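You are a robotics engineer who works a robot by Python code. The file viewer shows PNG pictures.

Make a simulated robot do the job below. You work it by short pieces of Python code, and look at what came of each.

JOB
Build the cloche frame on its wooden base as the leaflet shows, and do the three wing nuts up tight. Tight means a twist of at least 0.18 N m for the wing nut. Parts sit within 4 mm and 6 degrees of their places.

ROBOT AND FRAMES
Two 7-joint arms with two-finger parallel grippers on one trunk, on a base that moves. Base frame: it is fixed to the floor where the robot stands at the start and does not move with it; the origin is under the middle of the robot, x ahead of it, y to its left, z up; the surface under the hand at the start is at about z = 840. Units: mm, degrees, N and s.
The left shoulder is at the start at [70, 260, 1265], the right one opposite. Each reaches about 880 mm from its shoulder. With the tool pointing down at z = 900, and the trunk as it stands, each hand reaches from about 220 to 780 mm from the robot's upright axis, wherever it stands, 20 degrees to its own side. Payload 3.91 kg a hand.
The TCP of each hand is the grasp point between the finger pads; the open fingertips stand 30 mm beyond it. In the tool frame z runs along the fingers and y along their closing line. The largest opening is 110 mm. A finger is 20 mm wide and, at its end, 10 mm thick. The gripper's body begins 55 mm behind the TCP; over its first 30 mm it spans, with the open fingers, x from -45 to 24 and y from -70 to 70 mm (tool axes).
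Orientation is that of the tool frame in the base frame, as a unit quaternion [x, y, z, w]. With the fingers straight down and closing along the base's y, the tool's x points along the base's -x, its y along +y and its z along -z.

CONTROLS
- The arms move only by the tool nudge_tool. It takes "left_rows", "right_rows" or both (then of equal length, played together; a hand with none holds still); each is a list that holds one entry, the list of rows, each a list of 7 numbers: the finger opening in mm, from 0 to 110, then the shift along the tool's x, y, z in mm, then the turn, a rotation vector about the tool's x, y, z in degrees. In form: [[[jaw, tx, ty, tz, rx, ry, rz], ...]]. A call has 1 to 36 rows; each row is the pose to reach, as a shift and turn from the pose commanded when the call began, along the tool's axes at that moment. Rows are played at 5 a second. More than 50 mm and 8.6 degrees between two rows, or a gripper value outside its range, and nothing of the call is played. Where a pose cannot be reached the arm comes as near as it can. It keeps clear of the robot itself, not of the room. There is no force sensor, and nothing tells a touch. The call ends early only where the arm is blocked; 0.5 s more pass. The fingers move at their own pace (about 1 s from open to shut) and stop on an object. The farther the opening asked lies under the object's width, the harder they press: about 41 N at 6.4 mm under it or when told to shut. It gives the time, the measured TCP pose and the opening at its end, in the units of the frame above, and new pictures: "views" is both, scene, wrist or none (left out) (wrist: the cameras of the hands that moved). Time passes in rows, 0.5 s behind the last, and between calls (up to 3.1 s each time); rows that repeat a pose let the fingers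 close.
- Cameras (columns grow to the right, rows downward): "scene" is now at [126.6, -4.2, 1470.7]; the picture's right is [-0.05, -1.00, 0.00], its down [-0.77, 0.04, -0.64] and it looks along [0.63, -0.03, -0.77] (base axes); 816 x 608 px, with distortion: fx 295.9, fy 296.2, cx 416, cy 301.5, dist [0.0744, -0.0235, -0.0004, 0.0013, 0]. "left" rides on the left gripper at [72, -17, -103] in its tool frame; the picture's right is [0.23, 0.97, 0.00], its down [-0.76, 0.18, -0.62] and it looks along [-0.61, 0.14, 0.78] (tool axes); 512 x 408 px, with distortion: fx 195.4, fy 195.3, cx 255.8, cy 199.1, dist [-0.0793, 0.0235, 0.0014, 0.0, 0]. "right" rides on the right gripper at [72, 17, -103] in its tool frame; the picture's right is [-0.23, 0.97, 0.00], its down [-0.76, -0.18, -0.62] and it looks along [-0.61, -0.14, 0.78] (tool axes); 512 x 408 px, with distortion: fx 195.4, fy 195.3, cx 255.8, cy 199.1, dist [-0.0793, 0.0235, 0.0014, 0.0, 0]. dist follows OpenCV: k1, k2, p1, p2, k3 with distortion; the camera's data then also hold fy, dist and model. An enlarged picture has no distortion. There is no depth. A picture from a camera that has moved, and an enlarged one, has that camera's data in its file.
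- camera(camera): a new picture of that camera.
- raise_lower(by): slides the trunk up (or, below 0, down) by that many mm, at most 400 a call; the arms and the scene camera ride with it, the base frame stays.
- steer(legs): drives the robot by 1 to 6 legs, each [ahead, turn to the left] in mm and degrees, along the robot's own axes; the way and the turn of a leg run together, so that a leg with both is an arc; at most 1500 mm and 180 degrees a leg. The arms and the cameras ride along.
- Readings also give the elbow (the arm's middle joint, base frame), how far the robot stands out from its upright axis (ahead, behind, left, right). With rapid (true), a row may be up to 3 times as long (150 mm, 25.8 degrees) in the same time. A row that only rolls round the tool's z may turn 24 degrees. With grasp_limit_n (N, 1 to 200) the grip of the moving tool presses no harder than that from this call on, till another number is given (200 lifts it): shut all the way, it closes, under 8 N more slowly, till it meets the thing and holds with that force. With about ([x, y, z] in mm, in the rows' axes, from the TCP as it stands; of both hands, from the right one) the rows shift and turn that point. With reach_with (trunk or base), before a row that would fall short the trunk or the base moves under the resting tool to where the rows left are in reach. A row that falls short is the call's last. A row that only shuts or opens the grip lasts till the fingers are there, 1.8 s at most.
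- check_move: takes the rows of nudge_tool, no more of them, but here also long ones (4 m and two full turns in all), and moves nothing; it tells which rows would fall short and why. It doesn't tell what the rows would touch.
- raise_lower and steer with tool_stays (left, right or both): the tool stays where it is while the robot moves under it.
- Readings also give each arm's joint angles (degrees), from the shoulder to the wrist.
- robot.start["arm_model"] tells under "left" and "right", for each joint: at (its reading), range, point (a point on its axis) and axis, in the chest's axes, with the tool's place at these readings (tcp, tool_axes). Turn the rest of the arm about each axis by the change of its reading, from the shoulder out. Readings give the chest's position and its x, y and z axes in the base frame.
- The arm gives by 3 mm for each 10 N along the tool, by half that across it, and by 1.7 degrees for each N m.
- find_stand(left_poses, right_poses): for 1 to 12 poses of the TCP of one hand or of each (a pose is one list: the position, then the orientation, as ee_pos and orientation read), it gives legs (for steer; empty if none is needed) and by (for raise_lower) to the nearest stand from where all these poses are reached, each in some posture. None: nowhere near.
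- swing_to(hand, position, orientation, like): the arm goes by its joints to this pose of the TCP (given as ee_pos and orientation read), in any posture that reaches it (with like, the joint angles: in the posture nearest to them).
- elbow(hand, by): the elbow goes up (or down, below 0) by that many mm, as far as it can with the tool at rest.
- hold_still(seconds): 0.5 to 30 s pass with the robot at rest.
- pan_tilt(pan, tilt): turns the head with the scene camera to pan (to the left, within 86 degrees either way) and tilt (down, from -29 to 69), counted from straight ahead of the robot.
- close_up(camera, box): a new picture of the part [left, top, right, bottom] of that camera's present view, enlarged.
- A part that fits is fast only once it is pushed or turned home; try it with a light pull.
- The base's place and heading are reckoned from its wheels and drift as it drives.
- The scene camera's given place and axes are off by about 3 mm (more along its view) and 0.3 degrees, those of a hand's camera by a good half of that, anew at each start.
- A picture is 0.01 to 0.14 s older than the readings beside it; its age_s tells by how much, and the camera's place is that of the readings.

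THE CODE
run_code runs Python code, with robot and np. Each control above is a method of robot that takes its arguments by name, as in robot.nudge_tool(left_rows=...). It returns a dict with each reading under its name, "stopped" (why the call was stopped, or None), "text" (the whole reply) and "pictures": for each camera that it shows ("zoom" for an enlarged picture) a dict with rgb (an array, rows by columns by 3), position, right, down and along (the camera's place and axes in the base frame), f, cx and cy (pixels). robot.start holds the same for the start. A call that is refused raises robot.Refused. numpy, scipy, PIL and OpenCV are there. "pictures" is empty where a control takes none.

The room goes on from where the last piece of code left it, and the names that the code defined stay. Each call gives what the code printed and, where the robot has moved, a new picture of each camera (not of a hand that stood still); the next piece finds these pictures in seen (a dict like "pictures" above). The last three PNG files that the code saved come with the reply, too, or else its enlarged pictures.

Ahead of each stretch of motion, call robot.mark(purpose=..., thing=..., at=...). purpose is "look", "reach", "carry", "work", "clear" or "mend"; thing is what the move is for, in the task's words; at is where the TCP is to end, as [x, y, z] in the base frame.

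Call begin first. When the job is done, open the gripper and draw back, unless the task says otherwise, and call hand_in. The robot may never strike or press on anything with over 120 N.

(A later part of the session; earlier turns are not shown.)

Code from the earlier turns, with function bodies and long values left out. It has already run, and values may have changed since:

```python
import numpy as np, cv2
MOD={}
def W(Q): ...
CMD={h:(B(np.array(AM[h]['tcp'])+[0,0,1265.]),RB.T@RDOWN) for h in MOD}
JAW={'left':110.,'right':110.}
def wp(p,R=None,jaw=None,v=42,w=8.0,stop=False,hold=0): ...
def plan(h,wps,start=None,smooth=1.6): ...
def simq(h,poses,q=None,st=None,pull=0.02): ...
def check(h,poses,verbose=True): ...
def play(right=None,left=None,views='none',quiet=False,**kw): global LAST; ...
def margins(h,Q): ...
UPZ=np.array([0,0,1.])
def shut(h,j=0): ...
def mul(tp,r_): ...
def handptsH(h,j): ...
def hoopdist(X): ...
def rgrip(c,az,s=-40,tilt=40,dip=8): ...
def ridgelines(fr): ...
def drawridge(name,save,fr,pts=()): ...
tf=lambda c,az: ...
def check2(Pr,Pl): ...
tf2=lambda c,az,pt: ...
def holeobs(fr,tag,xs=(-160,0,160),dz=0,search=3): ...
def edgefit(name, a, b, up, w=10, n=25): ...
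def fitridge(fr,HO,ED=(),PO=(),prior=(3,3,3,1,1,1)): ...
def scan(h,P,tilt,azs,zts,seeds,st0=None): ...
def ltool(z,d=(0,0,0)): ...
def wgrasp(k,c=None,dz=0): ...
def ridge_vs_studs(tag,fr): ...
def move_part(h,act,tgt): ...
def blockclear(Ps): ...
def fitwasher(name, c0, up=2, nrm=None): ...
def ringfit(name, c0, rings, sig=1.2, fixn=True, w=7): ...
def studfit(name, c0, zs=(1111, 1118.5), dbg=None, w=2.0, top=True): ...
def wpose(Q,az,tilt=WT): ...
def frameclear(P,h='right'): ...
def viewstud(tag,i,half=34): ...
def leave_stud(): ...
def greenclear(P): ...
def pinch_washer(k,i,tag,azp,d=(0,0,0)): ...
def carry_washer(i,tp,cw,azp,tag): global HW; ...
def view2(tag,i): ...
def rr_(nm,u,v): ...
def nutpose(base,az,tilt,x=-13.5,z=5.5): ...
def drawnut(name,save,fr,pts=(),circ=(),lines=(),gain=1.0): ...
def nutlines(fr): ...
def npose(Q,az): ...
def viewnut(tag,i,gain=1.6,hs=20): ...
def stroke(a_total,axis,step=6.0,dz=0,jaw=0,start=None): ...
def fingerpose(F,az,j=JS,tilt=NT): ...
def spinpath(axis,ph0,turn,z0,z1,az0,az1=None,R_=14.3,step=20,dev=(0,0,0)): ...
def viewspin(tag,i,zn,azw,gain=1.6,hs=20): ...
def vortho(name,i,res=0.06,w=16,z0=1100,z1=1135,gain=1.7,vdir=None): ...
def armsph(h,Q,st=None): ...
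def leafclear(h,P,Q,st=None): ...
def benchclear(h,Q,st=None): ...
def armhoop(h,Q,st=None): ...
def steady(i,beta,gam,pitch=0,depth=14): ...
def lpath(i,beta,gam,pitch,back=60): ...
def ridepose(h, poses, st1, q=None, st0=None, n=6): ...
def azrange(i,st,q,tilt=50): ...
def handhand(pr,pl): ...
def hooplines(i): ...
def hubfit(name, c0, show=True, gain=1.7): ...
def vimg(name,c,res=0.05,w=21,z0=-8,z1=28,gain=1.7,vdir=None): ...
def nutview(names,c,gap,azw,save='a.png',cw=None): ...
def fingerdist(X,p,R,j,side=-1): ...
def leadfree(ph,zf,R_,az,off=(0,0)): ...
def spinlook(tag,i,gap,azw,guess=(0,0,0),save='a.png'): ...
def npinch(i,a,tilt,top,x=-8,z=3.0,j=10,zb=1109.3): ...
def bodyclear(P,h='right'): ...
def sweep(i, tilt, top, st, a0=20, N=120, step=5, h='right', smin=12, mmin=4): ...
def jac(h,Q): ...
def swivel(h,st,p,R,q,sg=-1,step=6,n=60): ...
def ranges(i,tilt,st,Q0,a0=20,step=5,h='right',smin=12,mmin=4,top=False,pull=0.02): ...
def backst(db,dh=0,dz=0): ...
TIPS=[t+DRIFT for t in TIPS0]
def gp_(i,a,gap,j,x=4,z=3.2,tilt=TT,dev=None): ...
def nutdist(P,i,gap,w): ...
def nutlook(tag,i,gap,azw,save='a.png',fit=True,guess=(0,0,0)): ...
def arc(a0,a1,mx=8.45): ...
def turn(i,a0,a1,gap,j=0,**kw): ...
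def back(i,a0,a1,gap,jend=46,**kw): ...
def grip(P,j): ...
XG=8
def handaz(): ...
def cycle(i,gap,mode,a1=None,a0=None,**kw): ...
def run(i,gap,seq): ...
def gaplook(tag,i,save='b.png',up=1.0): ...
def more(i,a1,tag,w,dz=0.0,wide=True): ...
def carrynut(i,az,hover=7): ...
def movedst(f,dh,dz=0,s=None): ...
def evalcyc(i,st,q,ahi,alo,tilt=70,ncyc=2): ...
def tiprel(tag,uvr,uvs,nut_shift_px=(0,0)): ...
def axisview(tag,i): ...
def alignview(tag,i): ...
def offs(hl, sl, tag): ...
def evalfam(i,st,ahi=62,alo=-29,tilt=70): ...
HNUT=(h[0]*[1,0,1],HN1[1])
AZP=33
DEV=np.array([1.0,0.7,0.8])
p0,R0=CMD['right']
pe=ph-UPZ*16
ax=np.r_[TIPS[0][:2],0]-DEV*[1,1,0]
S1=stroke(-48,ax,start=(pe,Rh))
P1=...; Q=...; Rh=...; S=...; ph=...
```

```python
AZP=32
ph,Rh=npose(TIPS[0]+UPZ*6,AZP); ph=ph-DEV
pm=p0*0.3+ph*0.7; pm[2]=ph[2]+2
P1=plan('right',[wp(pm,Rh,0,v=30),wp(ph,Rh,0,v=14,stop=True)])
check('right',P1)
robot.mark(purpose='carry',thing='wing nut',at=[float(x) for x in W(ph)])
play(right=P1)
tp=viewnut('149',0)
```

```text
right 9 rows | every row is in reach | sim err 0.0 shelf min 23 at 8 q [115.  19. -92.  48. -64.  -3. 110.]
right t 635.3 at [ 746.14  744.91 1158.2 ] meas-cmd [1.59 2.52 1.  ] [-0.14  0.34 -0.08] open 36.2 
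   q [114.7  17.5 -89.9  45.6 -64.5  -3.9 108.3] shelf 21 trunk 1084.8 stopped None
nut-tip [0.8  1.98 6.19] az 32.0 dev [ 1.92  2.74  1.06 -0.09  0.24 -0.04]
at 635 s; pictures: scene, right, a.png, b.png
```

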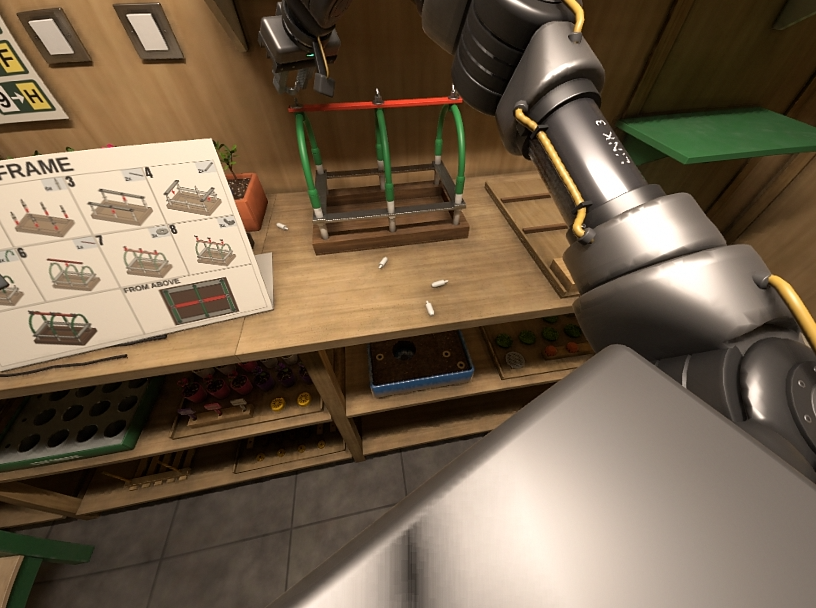

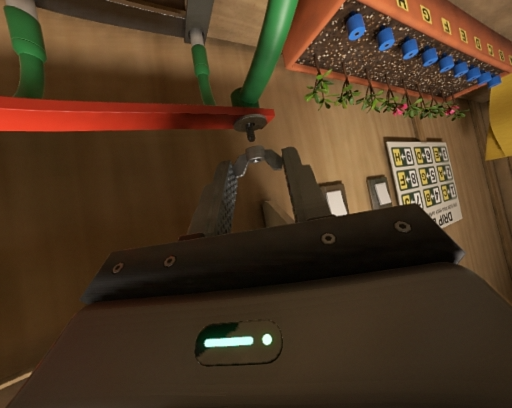

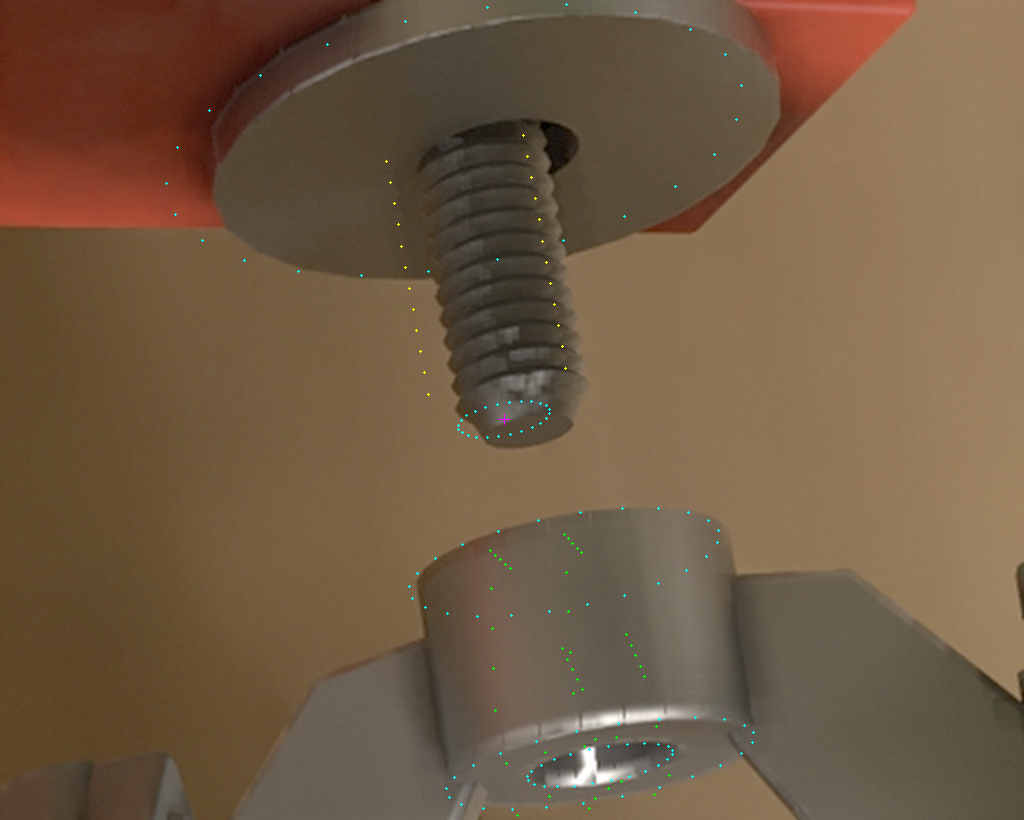

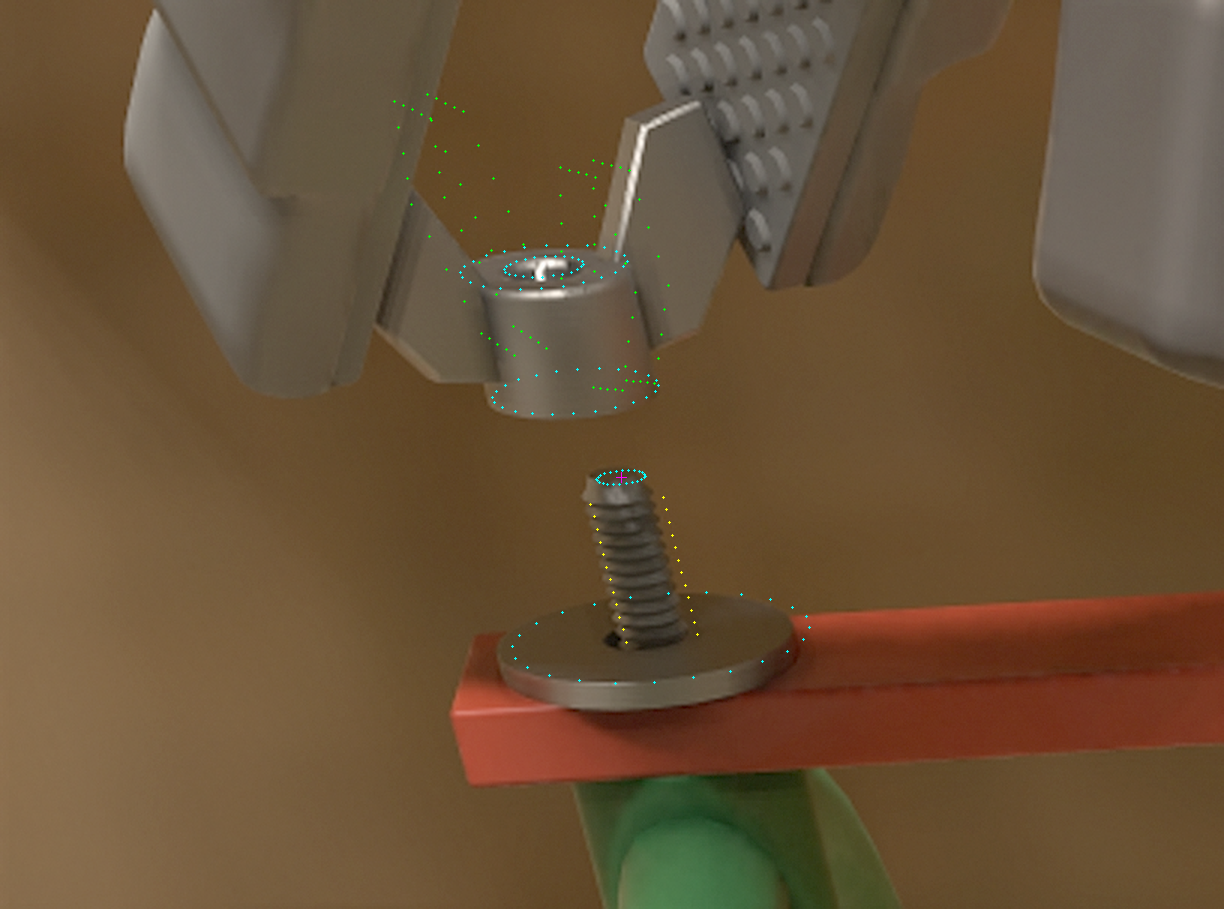

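```python
tp=alignview('149',0)
print(tiprel('149',(529,430),(615,477)))
```

```text
nut-tip [0.8  1.98 6.19] az 32.0 dev [ 1.92  2.74  1.06 -0.09  0.24 -0.04]
(array([ 757.1 ,  751.63, 1122.12]), np.float64(1121.4258590581628))
at 635 s; pictures: c.png
```

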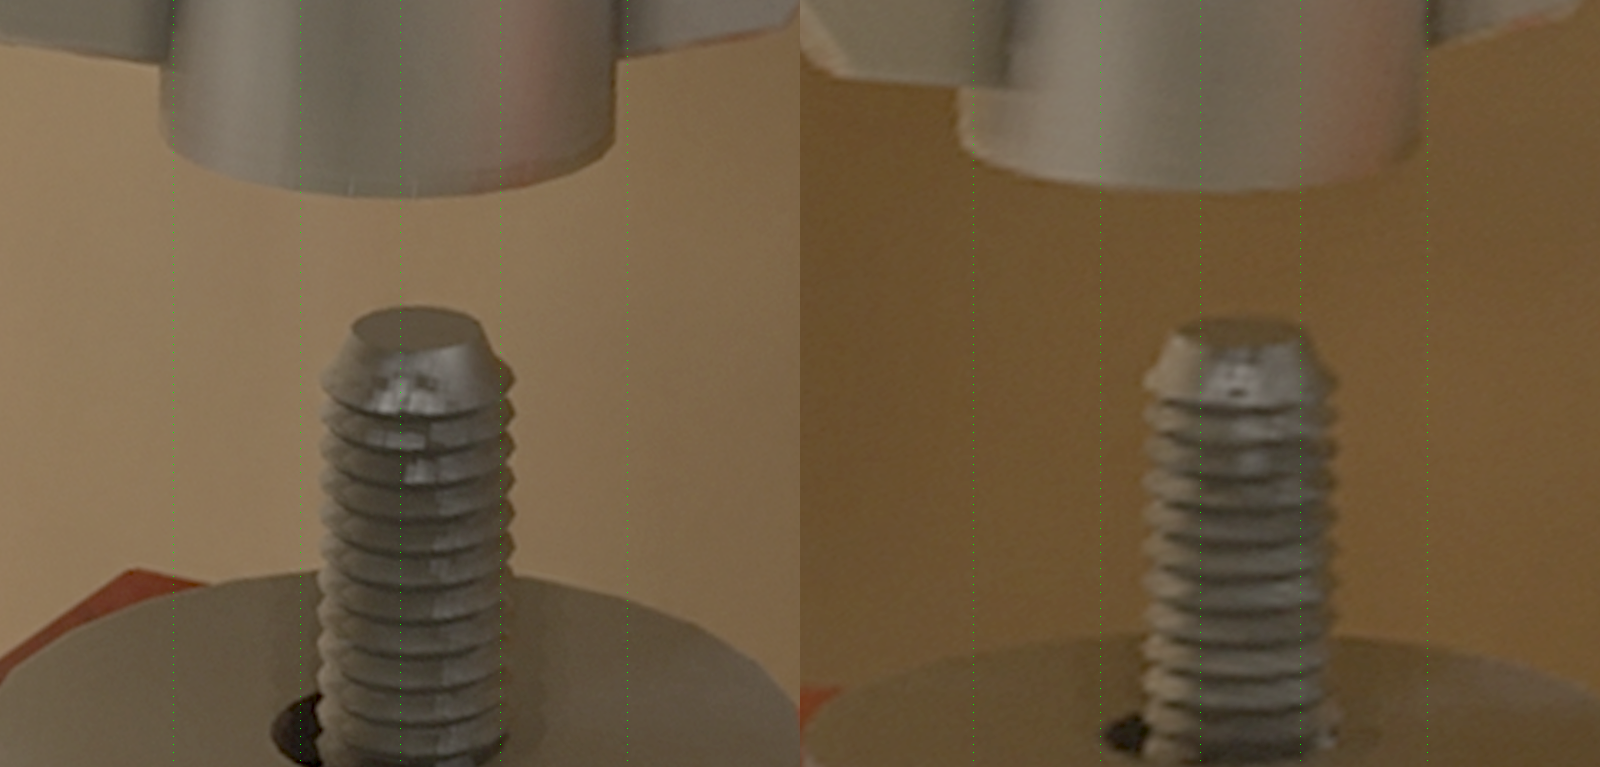

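```python
d=offs(-0.92,-1.49,('149',0)); print(d)
p,R=CMD['right']; pn=p+np.r_[d,-3.5]
robot.mark(purpose='carry',thing='wing nut',at=[float(x) for x in W(pn)])
play(right=plan('right',[wp(pn,R,0,v=4,stop=True)]))
tp=alignview('150',0)
```

```text
[-1.38 -1.67]
right t 636.1 at [ 744.27  743.1  1153.8 ] meas-cmd [1.11 2.39 0.1 ] [-0.16  0.28  0.03] open 36.2 
   q [114.3  18.7 -89.4  47.9 -64.5  -4.8 109.1] shelf 24 trunk 1084.8 stopped None
nut-tip [-0.93 -0.4   1.93] az 32.0 dev [ 1.57  1.99  0.28 -0.06  0.21  0.04]
at 636 s; pictures: scene, right, c.png
```

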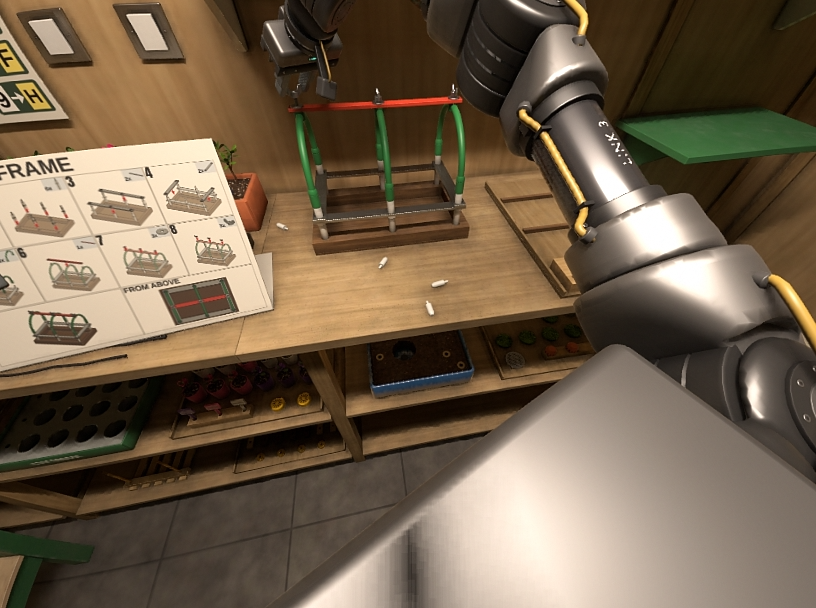

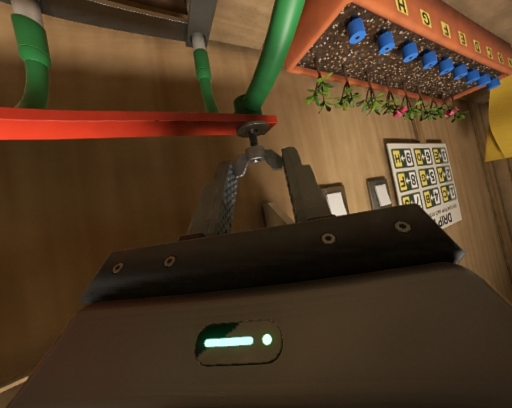

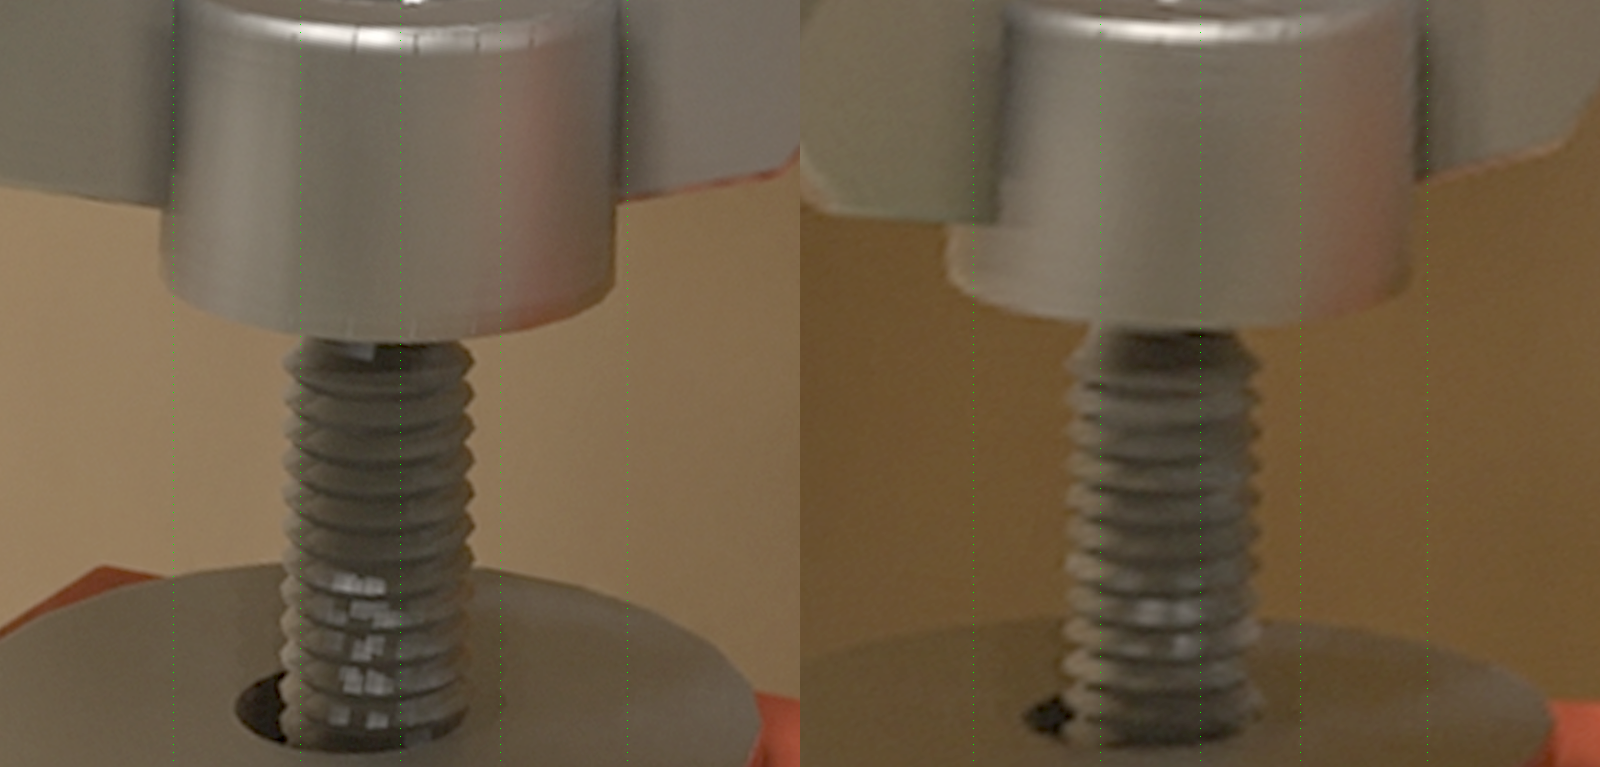

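```python
d=offs(0.27,0.5,('150',0)); print(d)
p,R=CMD['right']; pn=p+np.r_[d*0.9,-5]
robot.mark(purpose='carry',thing='wing nut',at=[float(x) for x in W(pn)])
play(right=[(p+np.r_[d*0.9,-0.6],R,0),(p+np.r_[d*0.9,-2],R,0),(p+np.r_[d*0.9,-3.6],R,0),(pn,R,0)])
tp=alignview('151',0)
```

```text
[0.56 0.57]
right t 637.1 at [ 744.59  741.19 1150.9 ] meas-cmd [ 0.93 -0.04  2.2 ] [-0.14  0.34 -0.08] open 36.2 
   q [113.9  18.9 -89.3  48.4 -64.3  -5.2 109.3] shelf 24 trunk 1084.8 stopped None
nut-tip [-0.69 -0.67 -2.05] az 32.0 dev [ 1.3   1.24  1.31 -0.1   0.22 -0.03]
at 637 s; pictures: scene, right, c.png
```

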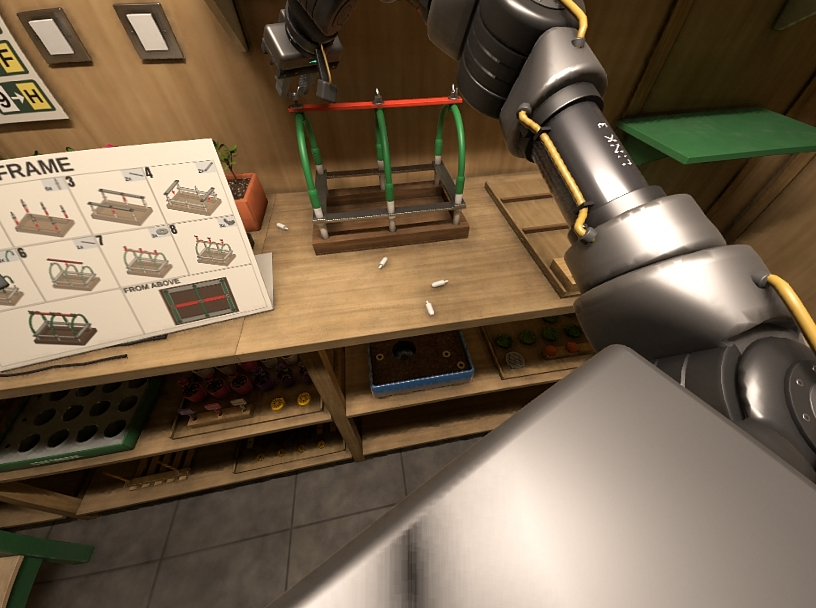

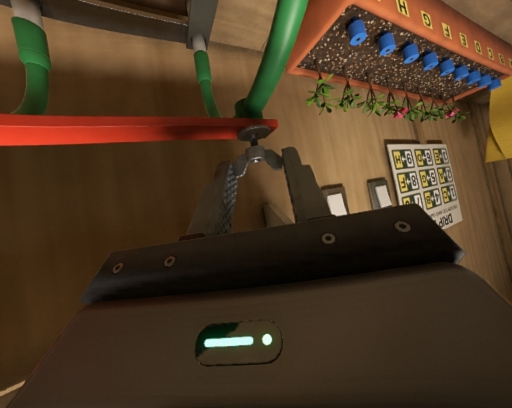

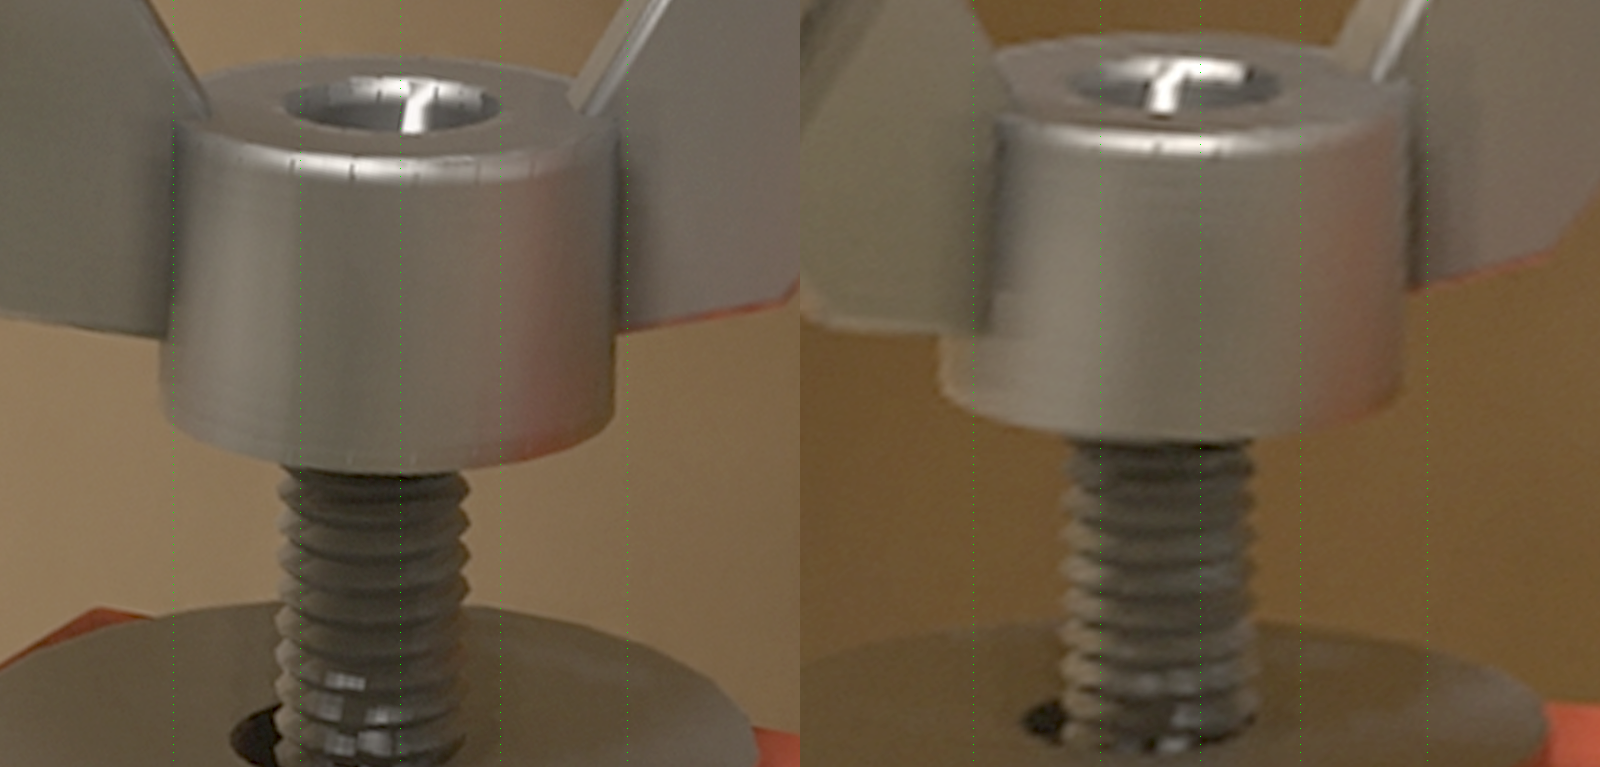

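```python
d=offs(0.45,0.4,('151',0)); print(d)
p,R=CMD['right']; pn=p+np.r_[d,-5.2]
robot.mark(purpose='carry',thing='wing nut',at=[float(x) for x in W(pn)])
play(right=[(p+np.r_[d,-1],R,0),(p+np.r_[d,-2.5],R,0),(p+np.r_[d,-4],R,0),(pn,R,0)])
tp=alignview('152',0)
```

```text
[-0.27  0.37]
right t 638.3 at [ 744.1   742.17 1144.6 ] meas-cmd [0.7  0.58 1.1 ] [-0.2  -0.09 -0.08] open 36.2 
   q [113.4  19.5 -89.1  50.1 -64.   -6.2 109.9] shelf 27 trunk 1084.8 stopped None
nut-tip [-1.25 -0.9  -6.85] az 32.0 dev [ 0.86  0.71  1.66 -0.22 -0.07 -0.02]
at 638 s; pictures: scene, right, c.png
```

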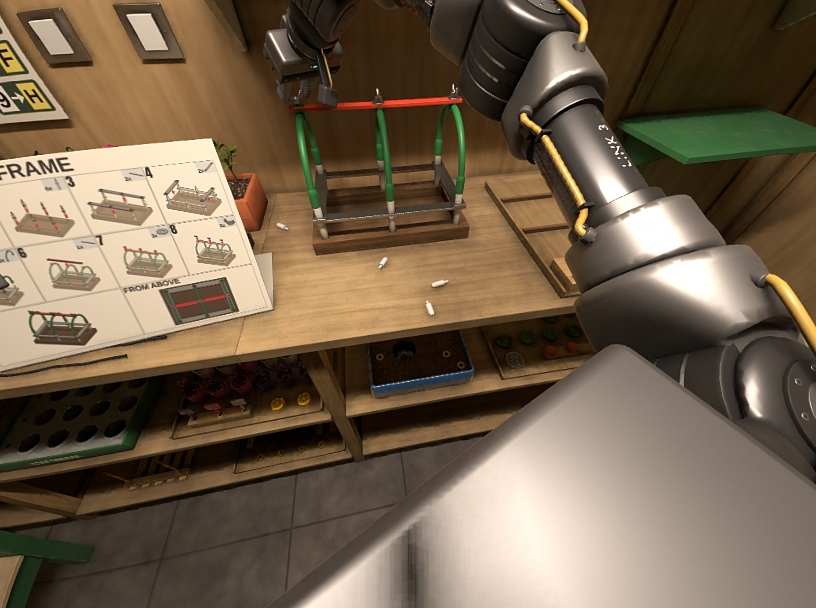

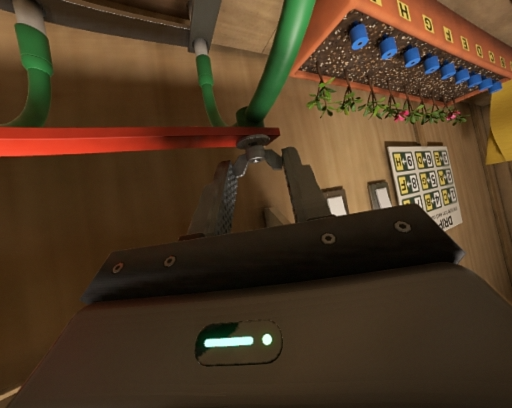

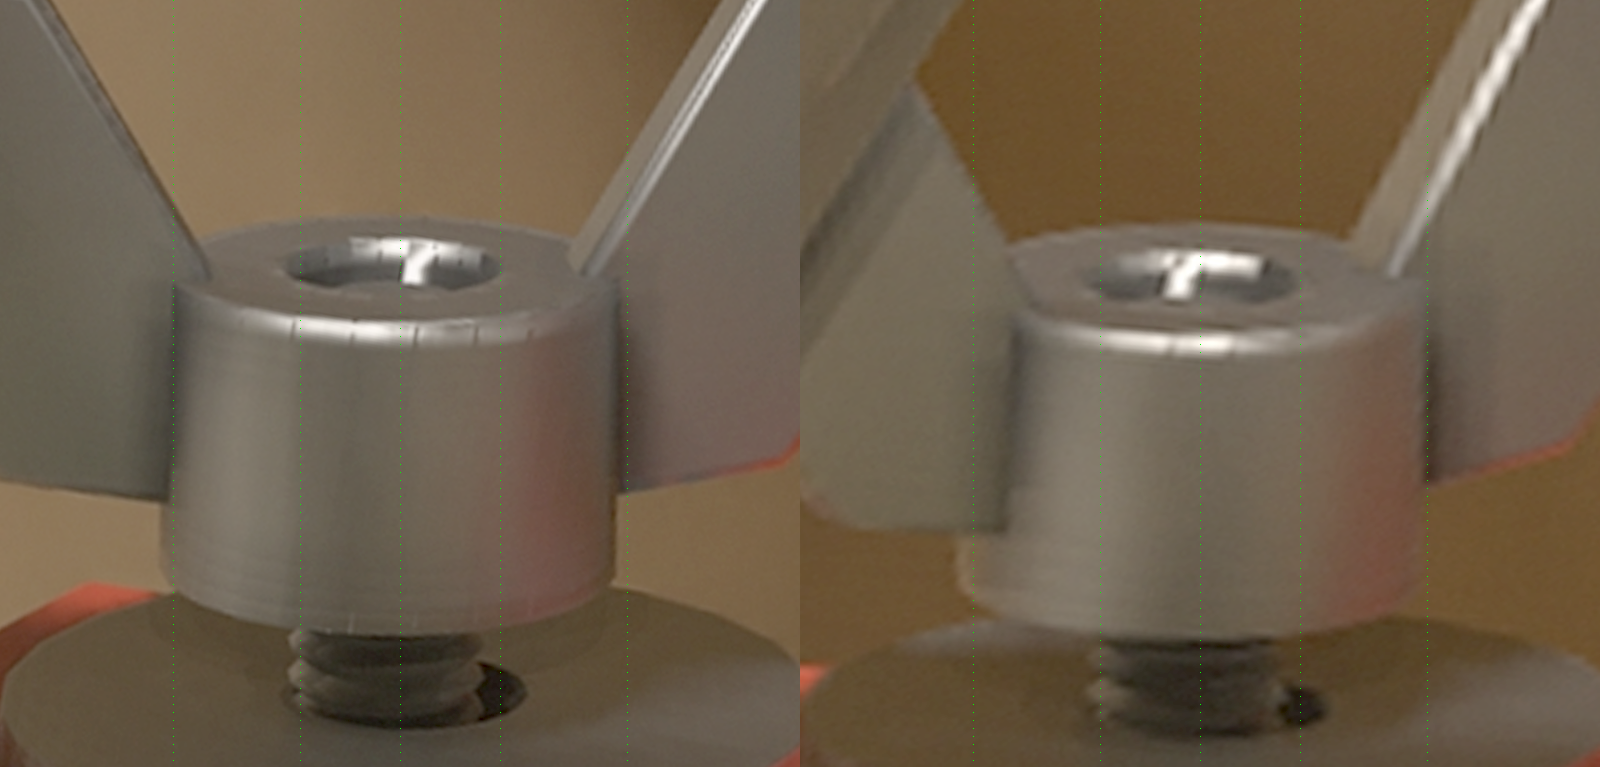

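```python
TIPS[0]=np.array([757.6,751.3,1121.])
ax=mul(CMD['right'],HNUT)[0]+[-0.2,0.3,0]; print(ax,TIPS[0]-DEV); ax[2]=0
A_HI=63
S1=stroke(-32,ax,dz=-0.6)
check('right',S1); Q,E,S=simq('right',S1); print(Q.round())
def blend(i,gap,e):
    ws=[wp(*gp_(i,a,gap,0,x=XG,tilt=t)[:2],jaw=46,w=8) for a,t in((12,60),(30,68))]
    ws+=[wp(*gp_(i,48,gap,0,x=XG)[:2],jaw=42,w=8),wp(*gp_(i,A_HI,gap,0,x=XG)[:2],jaw=28,w=8,stop=True)]
    J=JAW['right']; JAW['right']=46; P=plan('right',ws,start=e); JAW['right']=J; return P
Bl=blend(0,3.5,S1[-1][:2]); T1=turn(0,A_HI,-27,3.5,x=XG)
P=S1+Bl+T1; check('right',P); Q,E,S=simq('right',P); print(np.c_[Q,E,S].round()[len(S1):]); print(frameclear(Bl),nutdist(Bl,0,3.5,90).round(1),leafclear('right',P,Q).min(),bodyclear(T1).round())
```

```text
[ 756.35  750.11 1112.5 ] [ 756.6  750.6 1120.2]
right 7 rows | every row is in reach | sim err 0.0 shelf min 33 at 0 q [114.   3. -93.  31. -75. -22. 133.]
[[113.  19. -89.  51. -65.  -9. 114.]
 [114.  17. -89.  50. -67. -12. 118.]
 [114.  15. -90.  49. -69. -16. 123.]
 [114.  12. -91.  46. -71. -18. 127.]
 [114.   9. -92.  41. -73. -20. 130.]
 [114.   6. -92.  36. -74. -22. 132.]
 [114.   3. -93.  31. -75. -22. 133.]]
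right 29 rows | every row is in reach | sim err 0.0 shelf min 33 at 0 q [106. -11. -81.  11. -62. -65. 132.]
[[114.   6. -92.  38. -74. -24. 135.   0.  50.]
 [113.  13. -91.  52. -70. -28. 136.   0.  57.]
 [112.  20. -91.  63. -63. -30. 132.   0.  64.]
 [110.  25. -91.  70. -55. -29. 126.   0.  70.]
 [109.  30. -91.  75. -46. -25. 118.   0.  72.]
 [107.  33. -90.  75. -40. -18. 111.   0.  68.]
 [106.  35. -90.  73. -35.  -9. 104.   0.  61.]
 [105.  36. -89.  69. -33.   3.  98.   0.  53.]
 [105.  35. -90.  63. -32.  13.  92.   0.  44.]
 [105.  35. -90.  61. -32.  18.  90.   0.  40.]
 [105.  36. -89.  65. -33.  10.  93.   0.  46.]
 [105.  36. -88.  71. -34.  -2.  99.   0.  57.]
 [105.  35. -88.  75. -37. -14. 105.   0.  66.]
 [106.  33. -88.  77. -41. -24. 112.   0.  74.]
 [106.  30. -88.  77. -47. -33. 120.   0.  81.]
 [107.  26. -87.  75. -54. -41. 127.   0.  83.]
 [107.  21. -86.  70. -62. -47. 135.   0.  88.]
 [106.  15. -85.  62. -70. -53. 142.   0.  89.]
 [106.   8. -83.  52. -75. -58. 146.   0.  86.]
 [106.   1. -83.  38. -76. -61. 146.   0.  83.]
 [106.  -8. -83.  18. -68. -63. 139.   0.  82.]
 [106. -11. -81.  11. -62. -65. 132.   0.  81.]]
[8, 8, 8, 8, 9, 10, 10, 8, 8, 8] [3.4 3.9 4.1 4.6 5.  5.4 4.9 3.  3.4 4.1] 13.636152482624851 [22. 22. 23. 30. 40. 49. 49. 48. 49. 49. 50. 50.]
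at 638 s; pictures: scene
```

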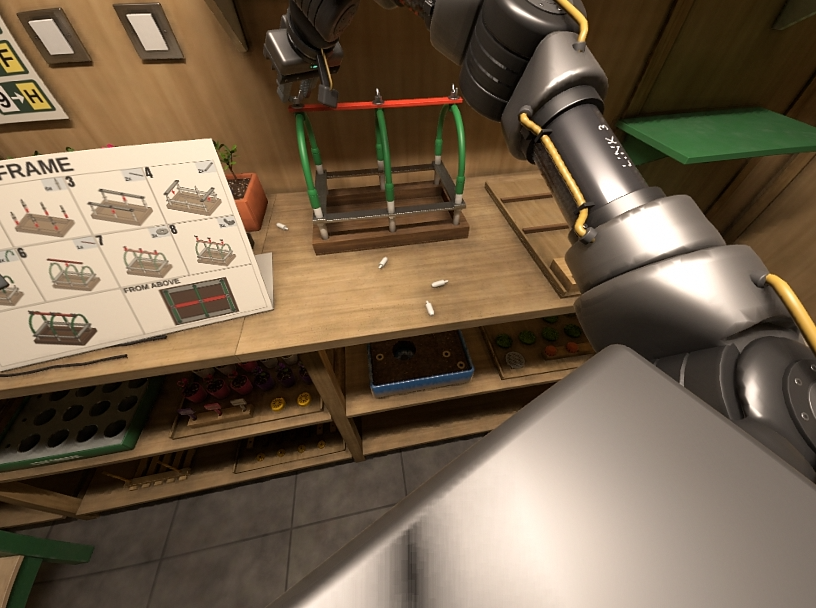

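```python
for ah in(63,66,68,70,73):
    T1=turn(0,ah,ah-90,2.0,x=XG); Q,E,S=simq('right',T1,q=[105,35,-90,61,-32,18,90]); 
    T1o=[(p,R,46) for p,R,j in T1]
    print(ah,'shelf',S.min().round(),'body',bodyclear(T1o).round()[:4],'leaf',leafclear('right',T1o,Q).min().round(),'q0',Q[0].round(),'qe',Q[-1].round(),margins('right',Q).round())
print(MOD['right']['lo'],MOD['right']['hi'])
```

```text
63 shelf 47.0 body [20. 20. 22. 29.] leaf 14.0 q0 [104.  36. -89.  65. -33.  10.  93.] qe [106. -11. -81.  11. -62. -65. 132.] [63. 12. 58.  9.  8. 50. 26.]
66 shelf 43.0 body [18. 20. 20. 26.] leaf 20.0 q0 [104.  35. -90.  62. -32.  15.  91.] qe [106.  -8. -83.  19. -69. -63. 139.] [63. 15. 57. 17.  8. 52. 25.]
68 shelf 41.0 body [15. 20. 20. 24.] leaf 24.0 q0 [105.  35. -90.  60. -32.  18.  90.] qe [106.  -5. -83.  25. -72. -63. 142.] [63. 18. 57. 23.  8. 52. 25.]
70 shelf 38.0 body [11. 20. 20. 22.] leaf 29.0 q0 [105.  34. -90.  58. -32.  22.  89.] qe [106.  -3. -83.  29. -73. -63. 144.] [63. 20. 57. 27.  9. 52. 26.]
73 shelf 35.0 body [ 7. 20. 20. 21.] leaf 37.0 q0 [105.  33. -91.  55. -32.  27.  86.] qe [106.   0. -82.  36. -75. -63. 145.] [64. 23. 56. 34.  8. 52. 26.]
[ -66.  -23. -147.    2.  -84. -115. -172.] [170. 147. 147. 144.  84. 115. 172.]
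at 638 s; pictures: none, as the robot has not moved
```

```python
A_HI=66; A_LO=-24
S1=stroke(-34,ax,dz=-0.5); check('right',S1)
robot.mark(purpose='work',thing='wing nut',at=[float(x) for x in W(S1[-1][0])])
play(right=S1)
tp=alignview('153',0)
```

```text
right 7 rows | every row is in reach | sim err 0.0 shelf min 33 at 0 q [114.   1. -94.  27. -75. -22. 133.]
right t 640.1 at [ 741.77  751.14 1144.4 ] meas-cmd [0.91 0.85 1.4 ] [ 0.04 -0.03  0.1 ] open 36.2 
   q [114.6  -0.1 -95.6  25.7 -75.  -20.8 133.2] shelf 45 trunk 1086.7 stopped None
nut-tip [-0.44 -1.36 -7.52] az -2.0 dev [ 0.81  0.16  1.48  0.06 -0.   -0.  ]
at 640 s; pictures: scene, right, c.png
```

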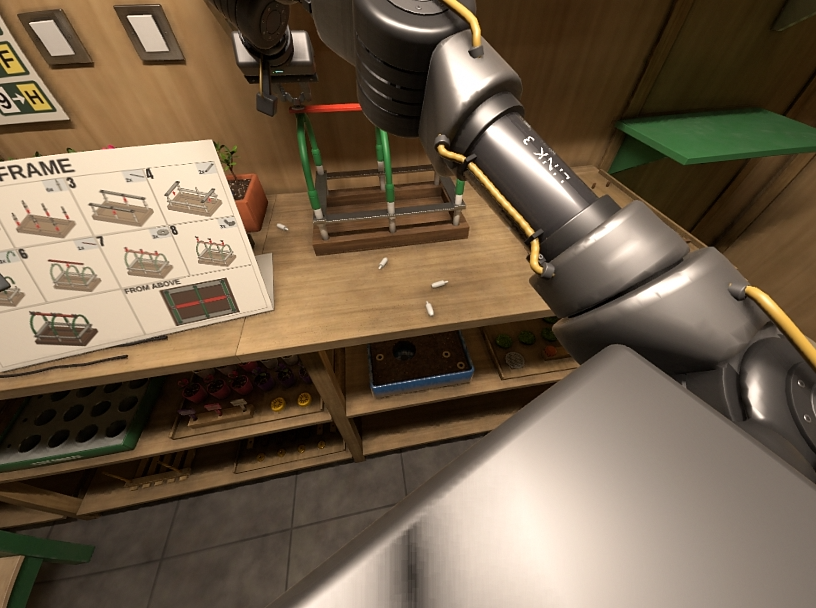

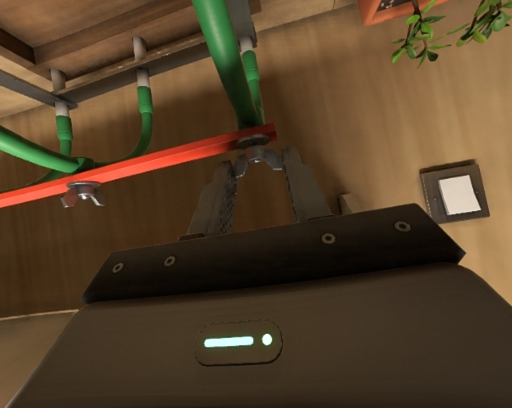

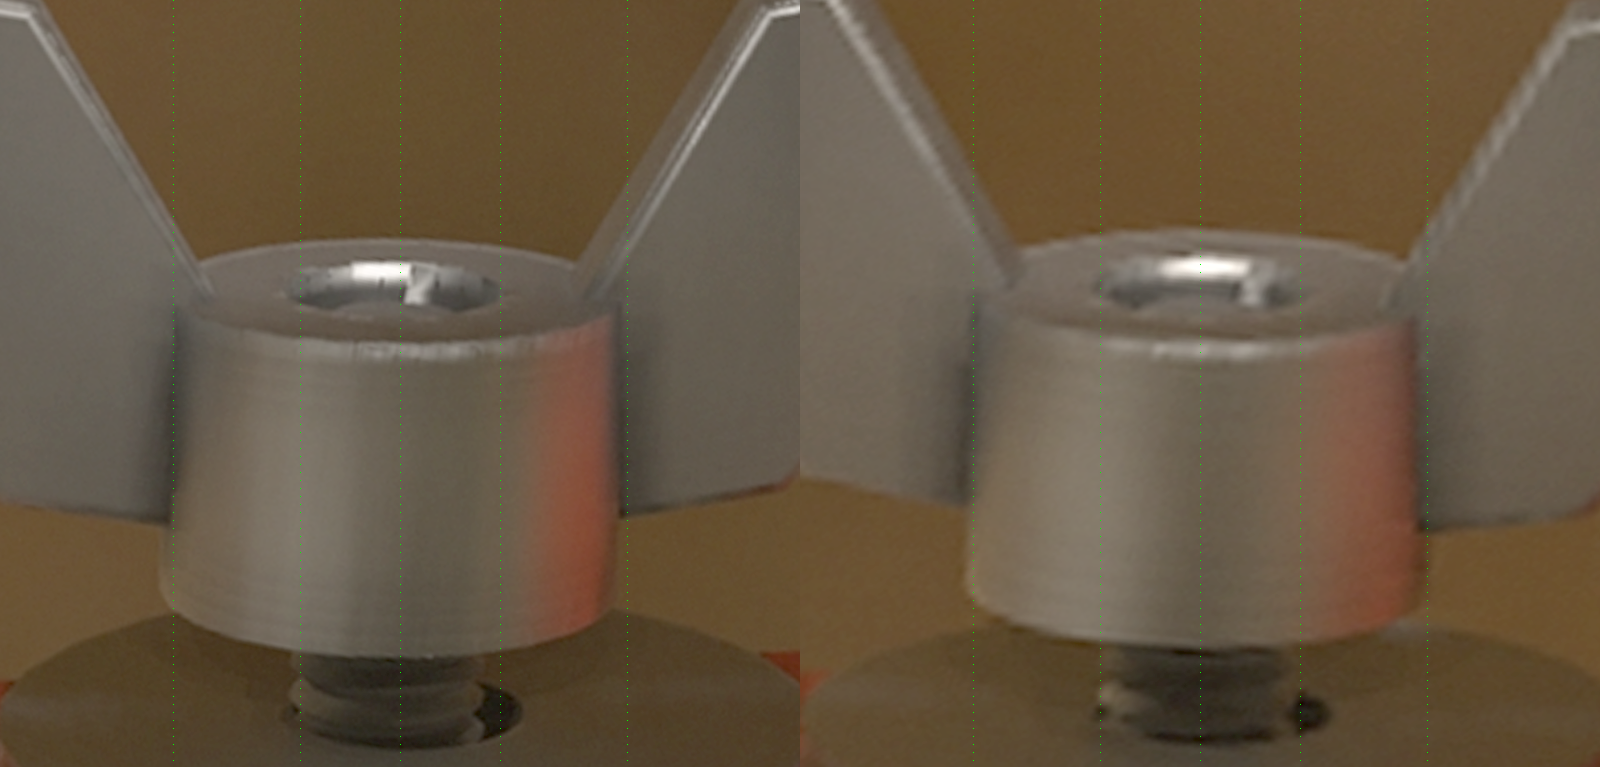

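```python
TIPS[0]=np.array([757.7,751.0,1121.]); DEV=np.array([1.0,0.7,0.8])
Bl=blend(0,3.5,CMD['right']); P=shut('right',46)+Bl
check('right',P); print(nutdist(Bl,0,3.5,88).round(1),frameclear(Bl))
robot.mark(purpose='work',thing='wing nut',at=[float(x) for x in W(P[-1][0])])
play(right=P)
c,tp=nutlook('154',0,3.5,88)
```

```text
right 12 rows | every row is in reach | sim err 0.0 shelf min 37 at 11 q [105.  34. -92.  58. -31.  23.  89.]
[3.6 4.  4.2 4.6 5.2 5.5 6.1 5.  4.  4.9 5.6] [8, 8, 8, 8, 9, 10, 10, 9, 8, 8, 8]
right t 643.9 at [ 750.61  735.7  1134.7 ] meas-cmd [ 0.73  0.72 -0.16] [ 0.19 -0.07 -0.05] open 28.7 
   q [105.9  34.2 -94.5  58.2 -28.5  23.8  91.1] shelf 38 trunk 1086.2 stopped None
washer [ 769.24  767.97 1111.09] 1.1
hand az 66.0 apex x -12.4 y 3.4 z 1.2 dev [ 1.08  0.31  0.41  0.28 -0.12 -0.  ]
at 644 s; pictures: scene, right, a.png
```

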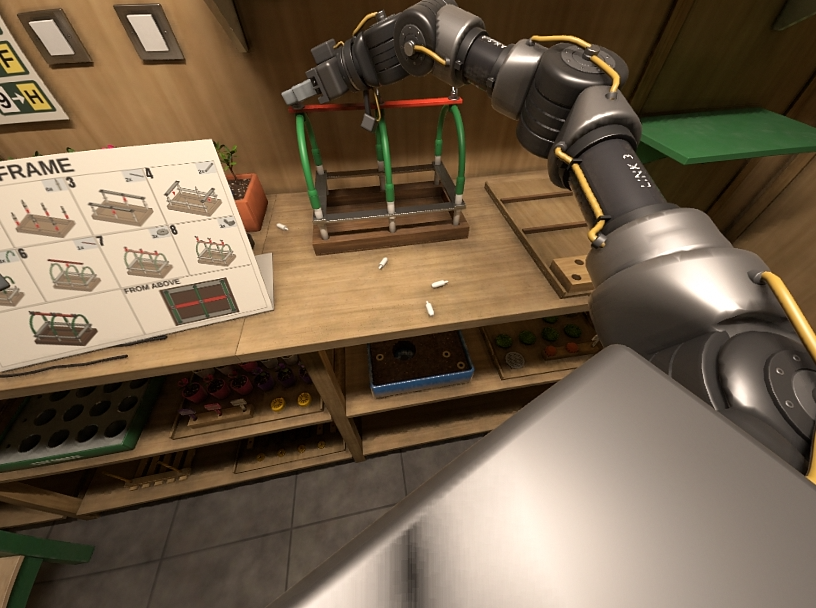

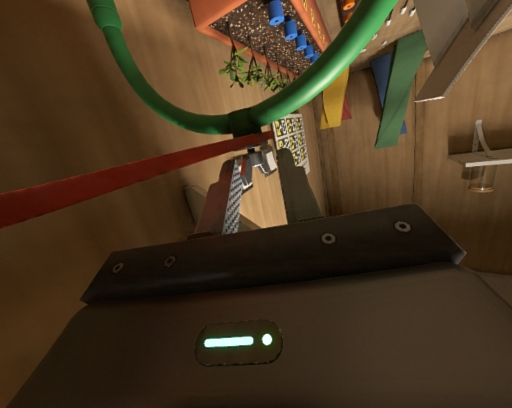

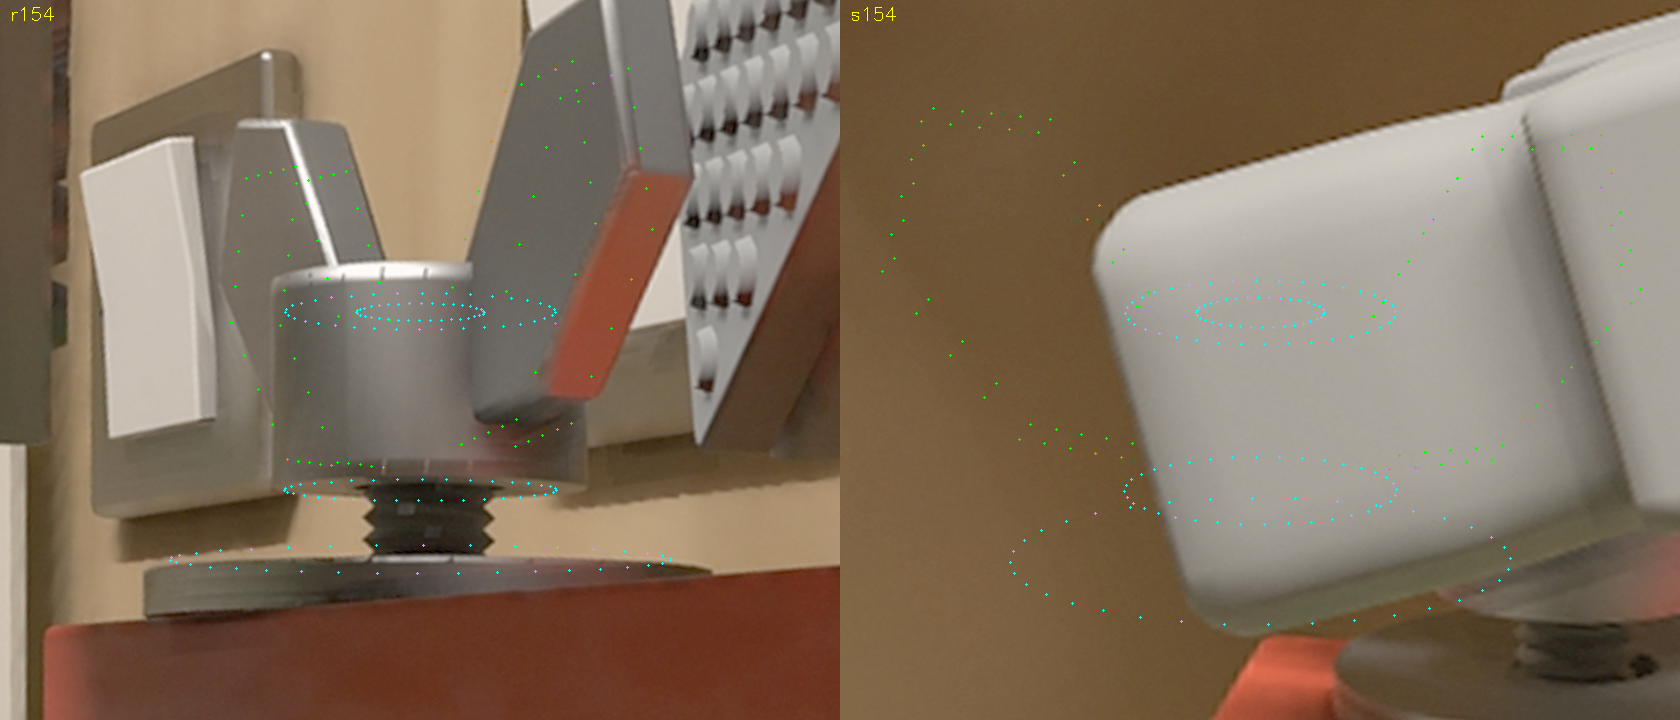

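```python
c,tp=nutlook('154',0,3.5,88,fit=False)
P=shut('right',0)+turn(0,A_HI,A_LO,3.5,x=XG); check('right',P); Q,E,S=simq('right',P); print(Q.round(),margins('right',Q))
```

```text
hand az 66.0 apex x 7.8 y -0.2 z 2.9 dev [ 1.08  0.31  0.41  0.28 -0.12 -0.  ]
right 13 rows | every row is in reach | sim err 0.0 shelf min 37 at 0 q [107.  -9. -86.  17. -69. -60. 140.]
[[106.  34. -94.  58. -29.  24.  91.]
 [106.  35. -93.  63. -30.  16.  94.]
 [106.  36. -92.  70. -31.   3.  99.]
 [107.  36. -92.  74. -34.  -9. 105.]
 [107.  34. -92.  77. -37. -19. 112.]
 [108.  31. -92.  78. -43. -29. 119.]
 [108.  27. -91.  76. -50. -37. 127.]
 [108.  22. -90.  72. -58. -44. 135.]
 [108.  17. -88.  66. -67. -49. 142.]
 [107.  10. -87.  56. -73. -54. 147.]
 [107.   3. -86.  43. -76. -57. 149.]
 [107.  -6. -87.  25. -73. -59. 145.]
 [107.  -9. -86.  17. -69. -60. 140.]] [61.64 14.02 52.54 15.2   7.86 54.75 23.29]
at 644 s; pictures: scene, a.png
```

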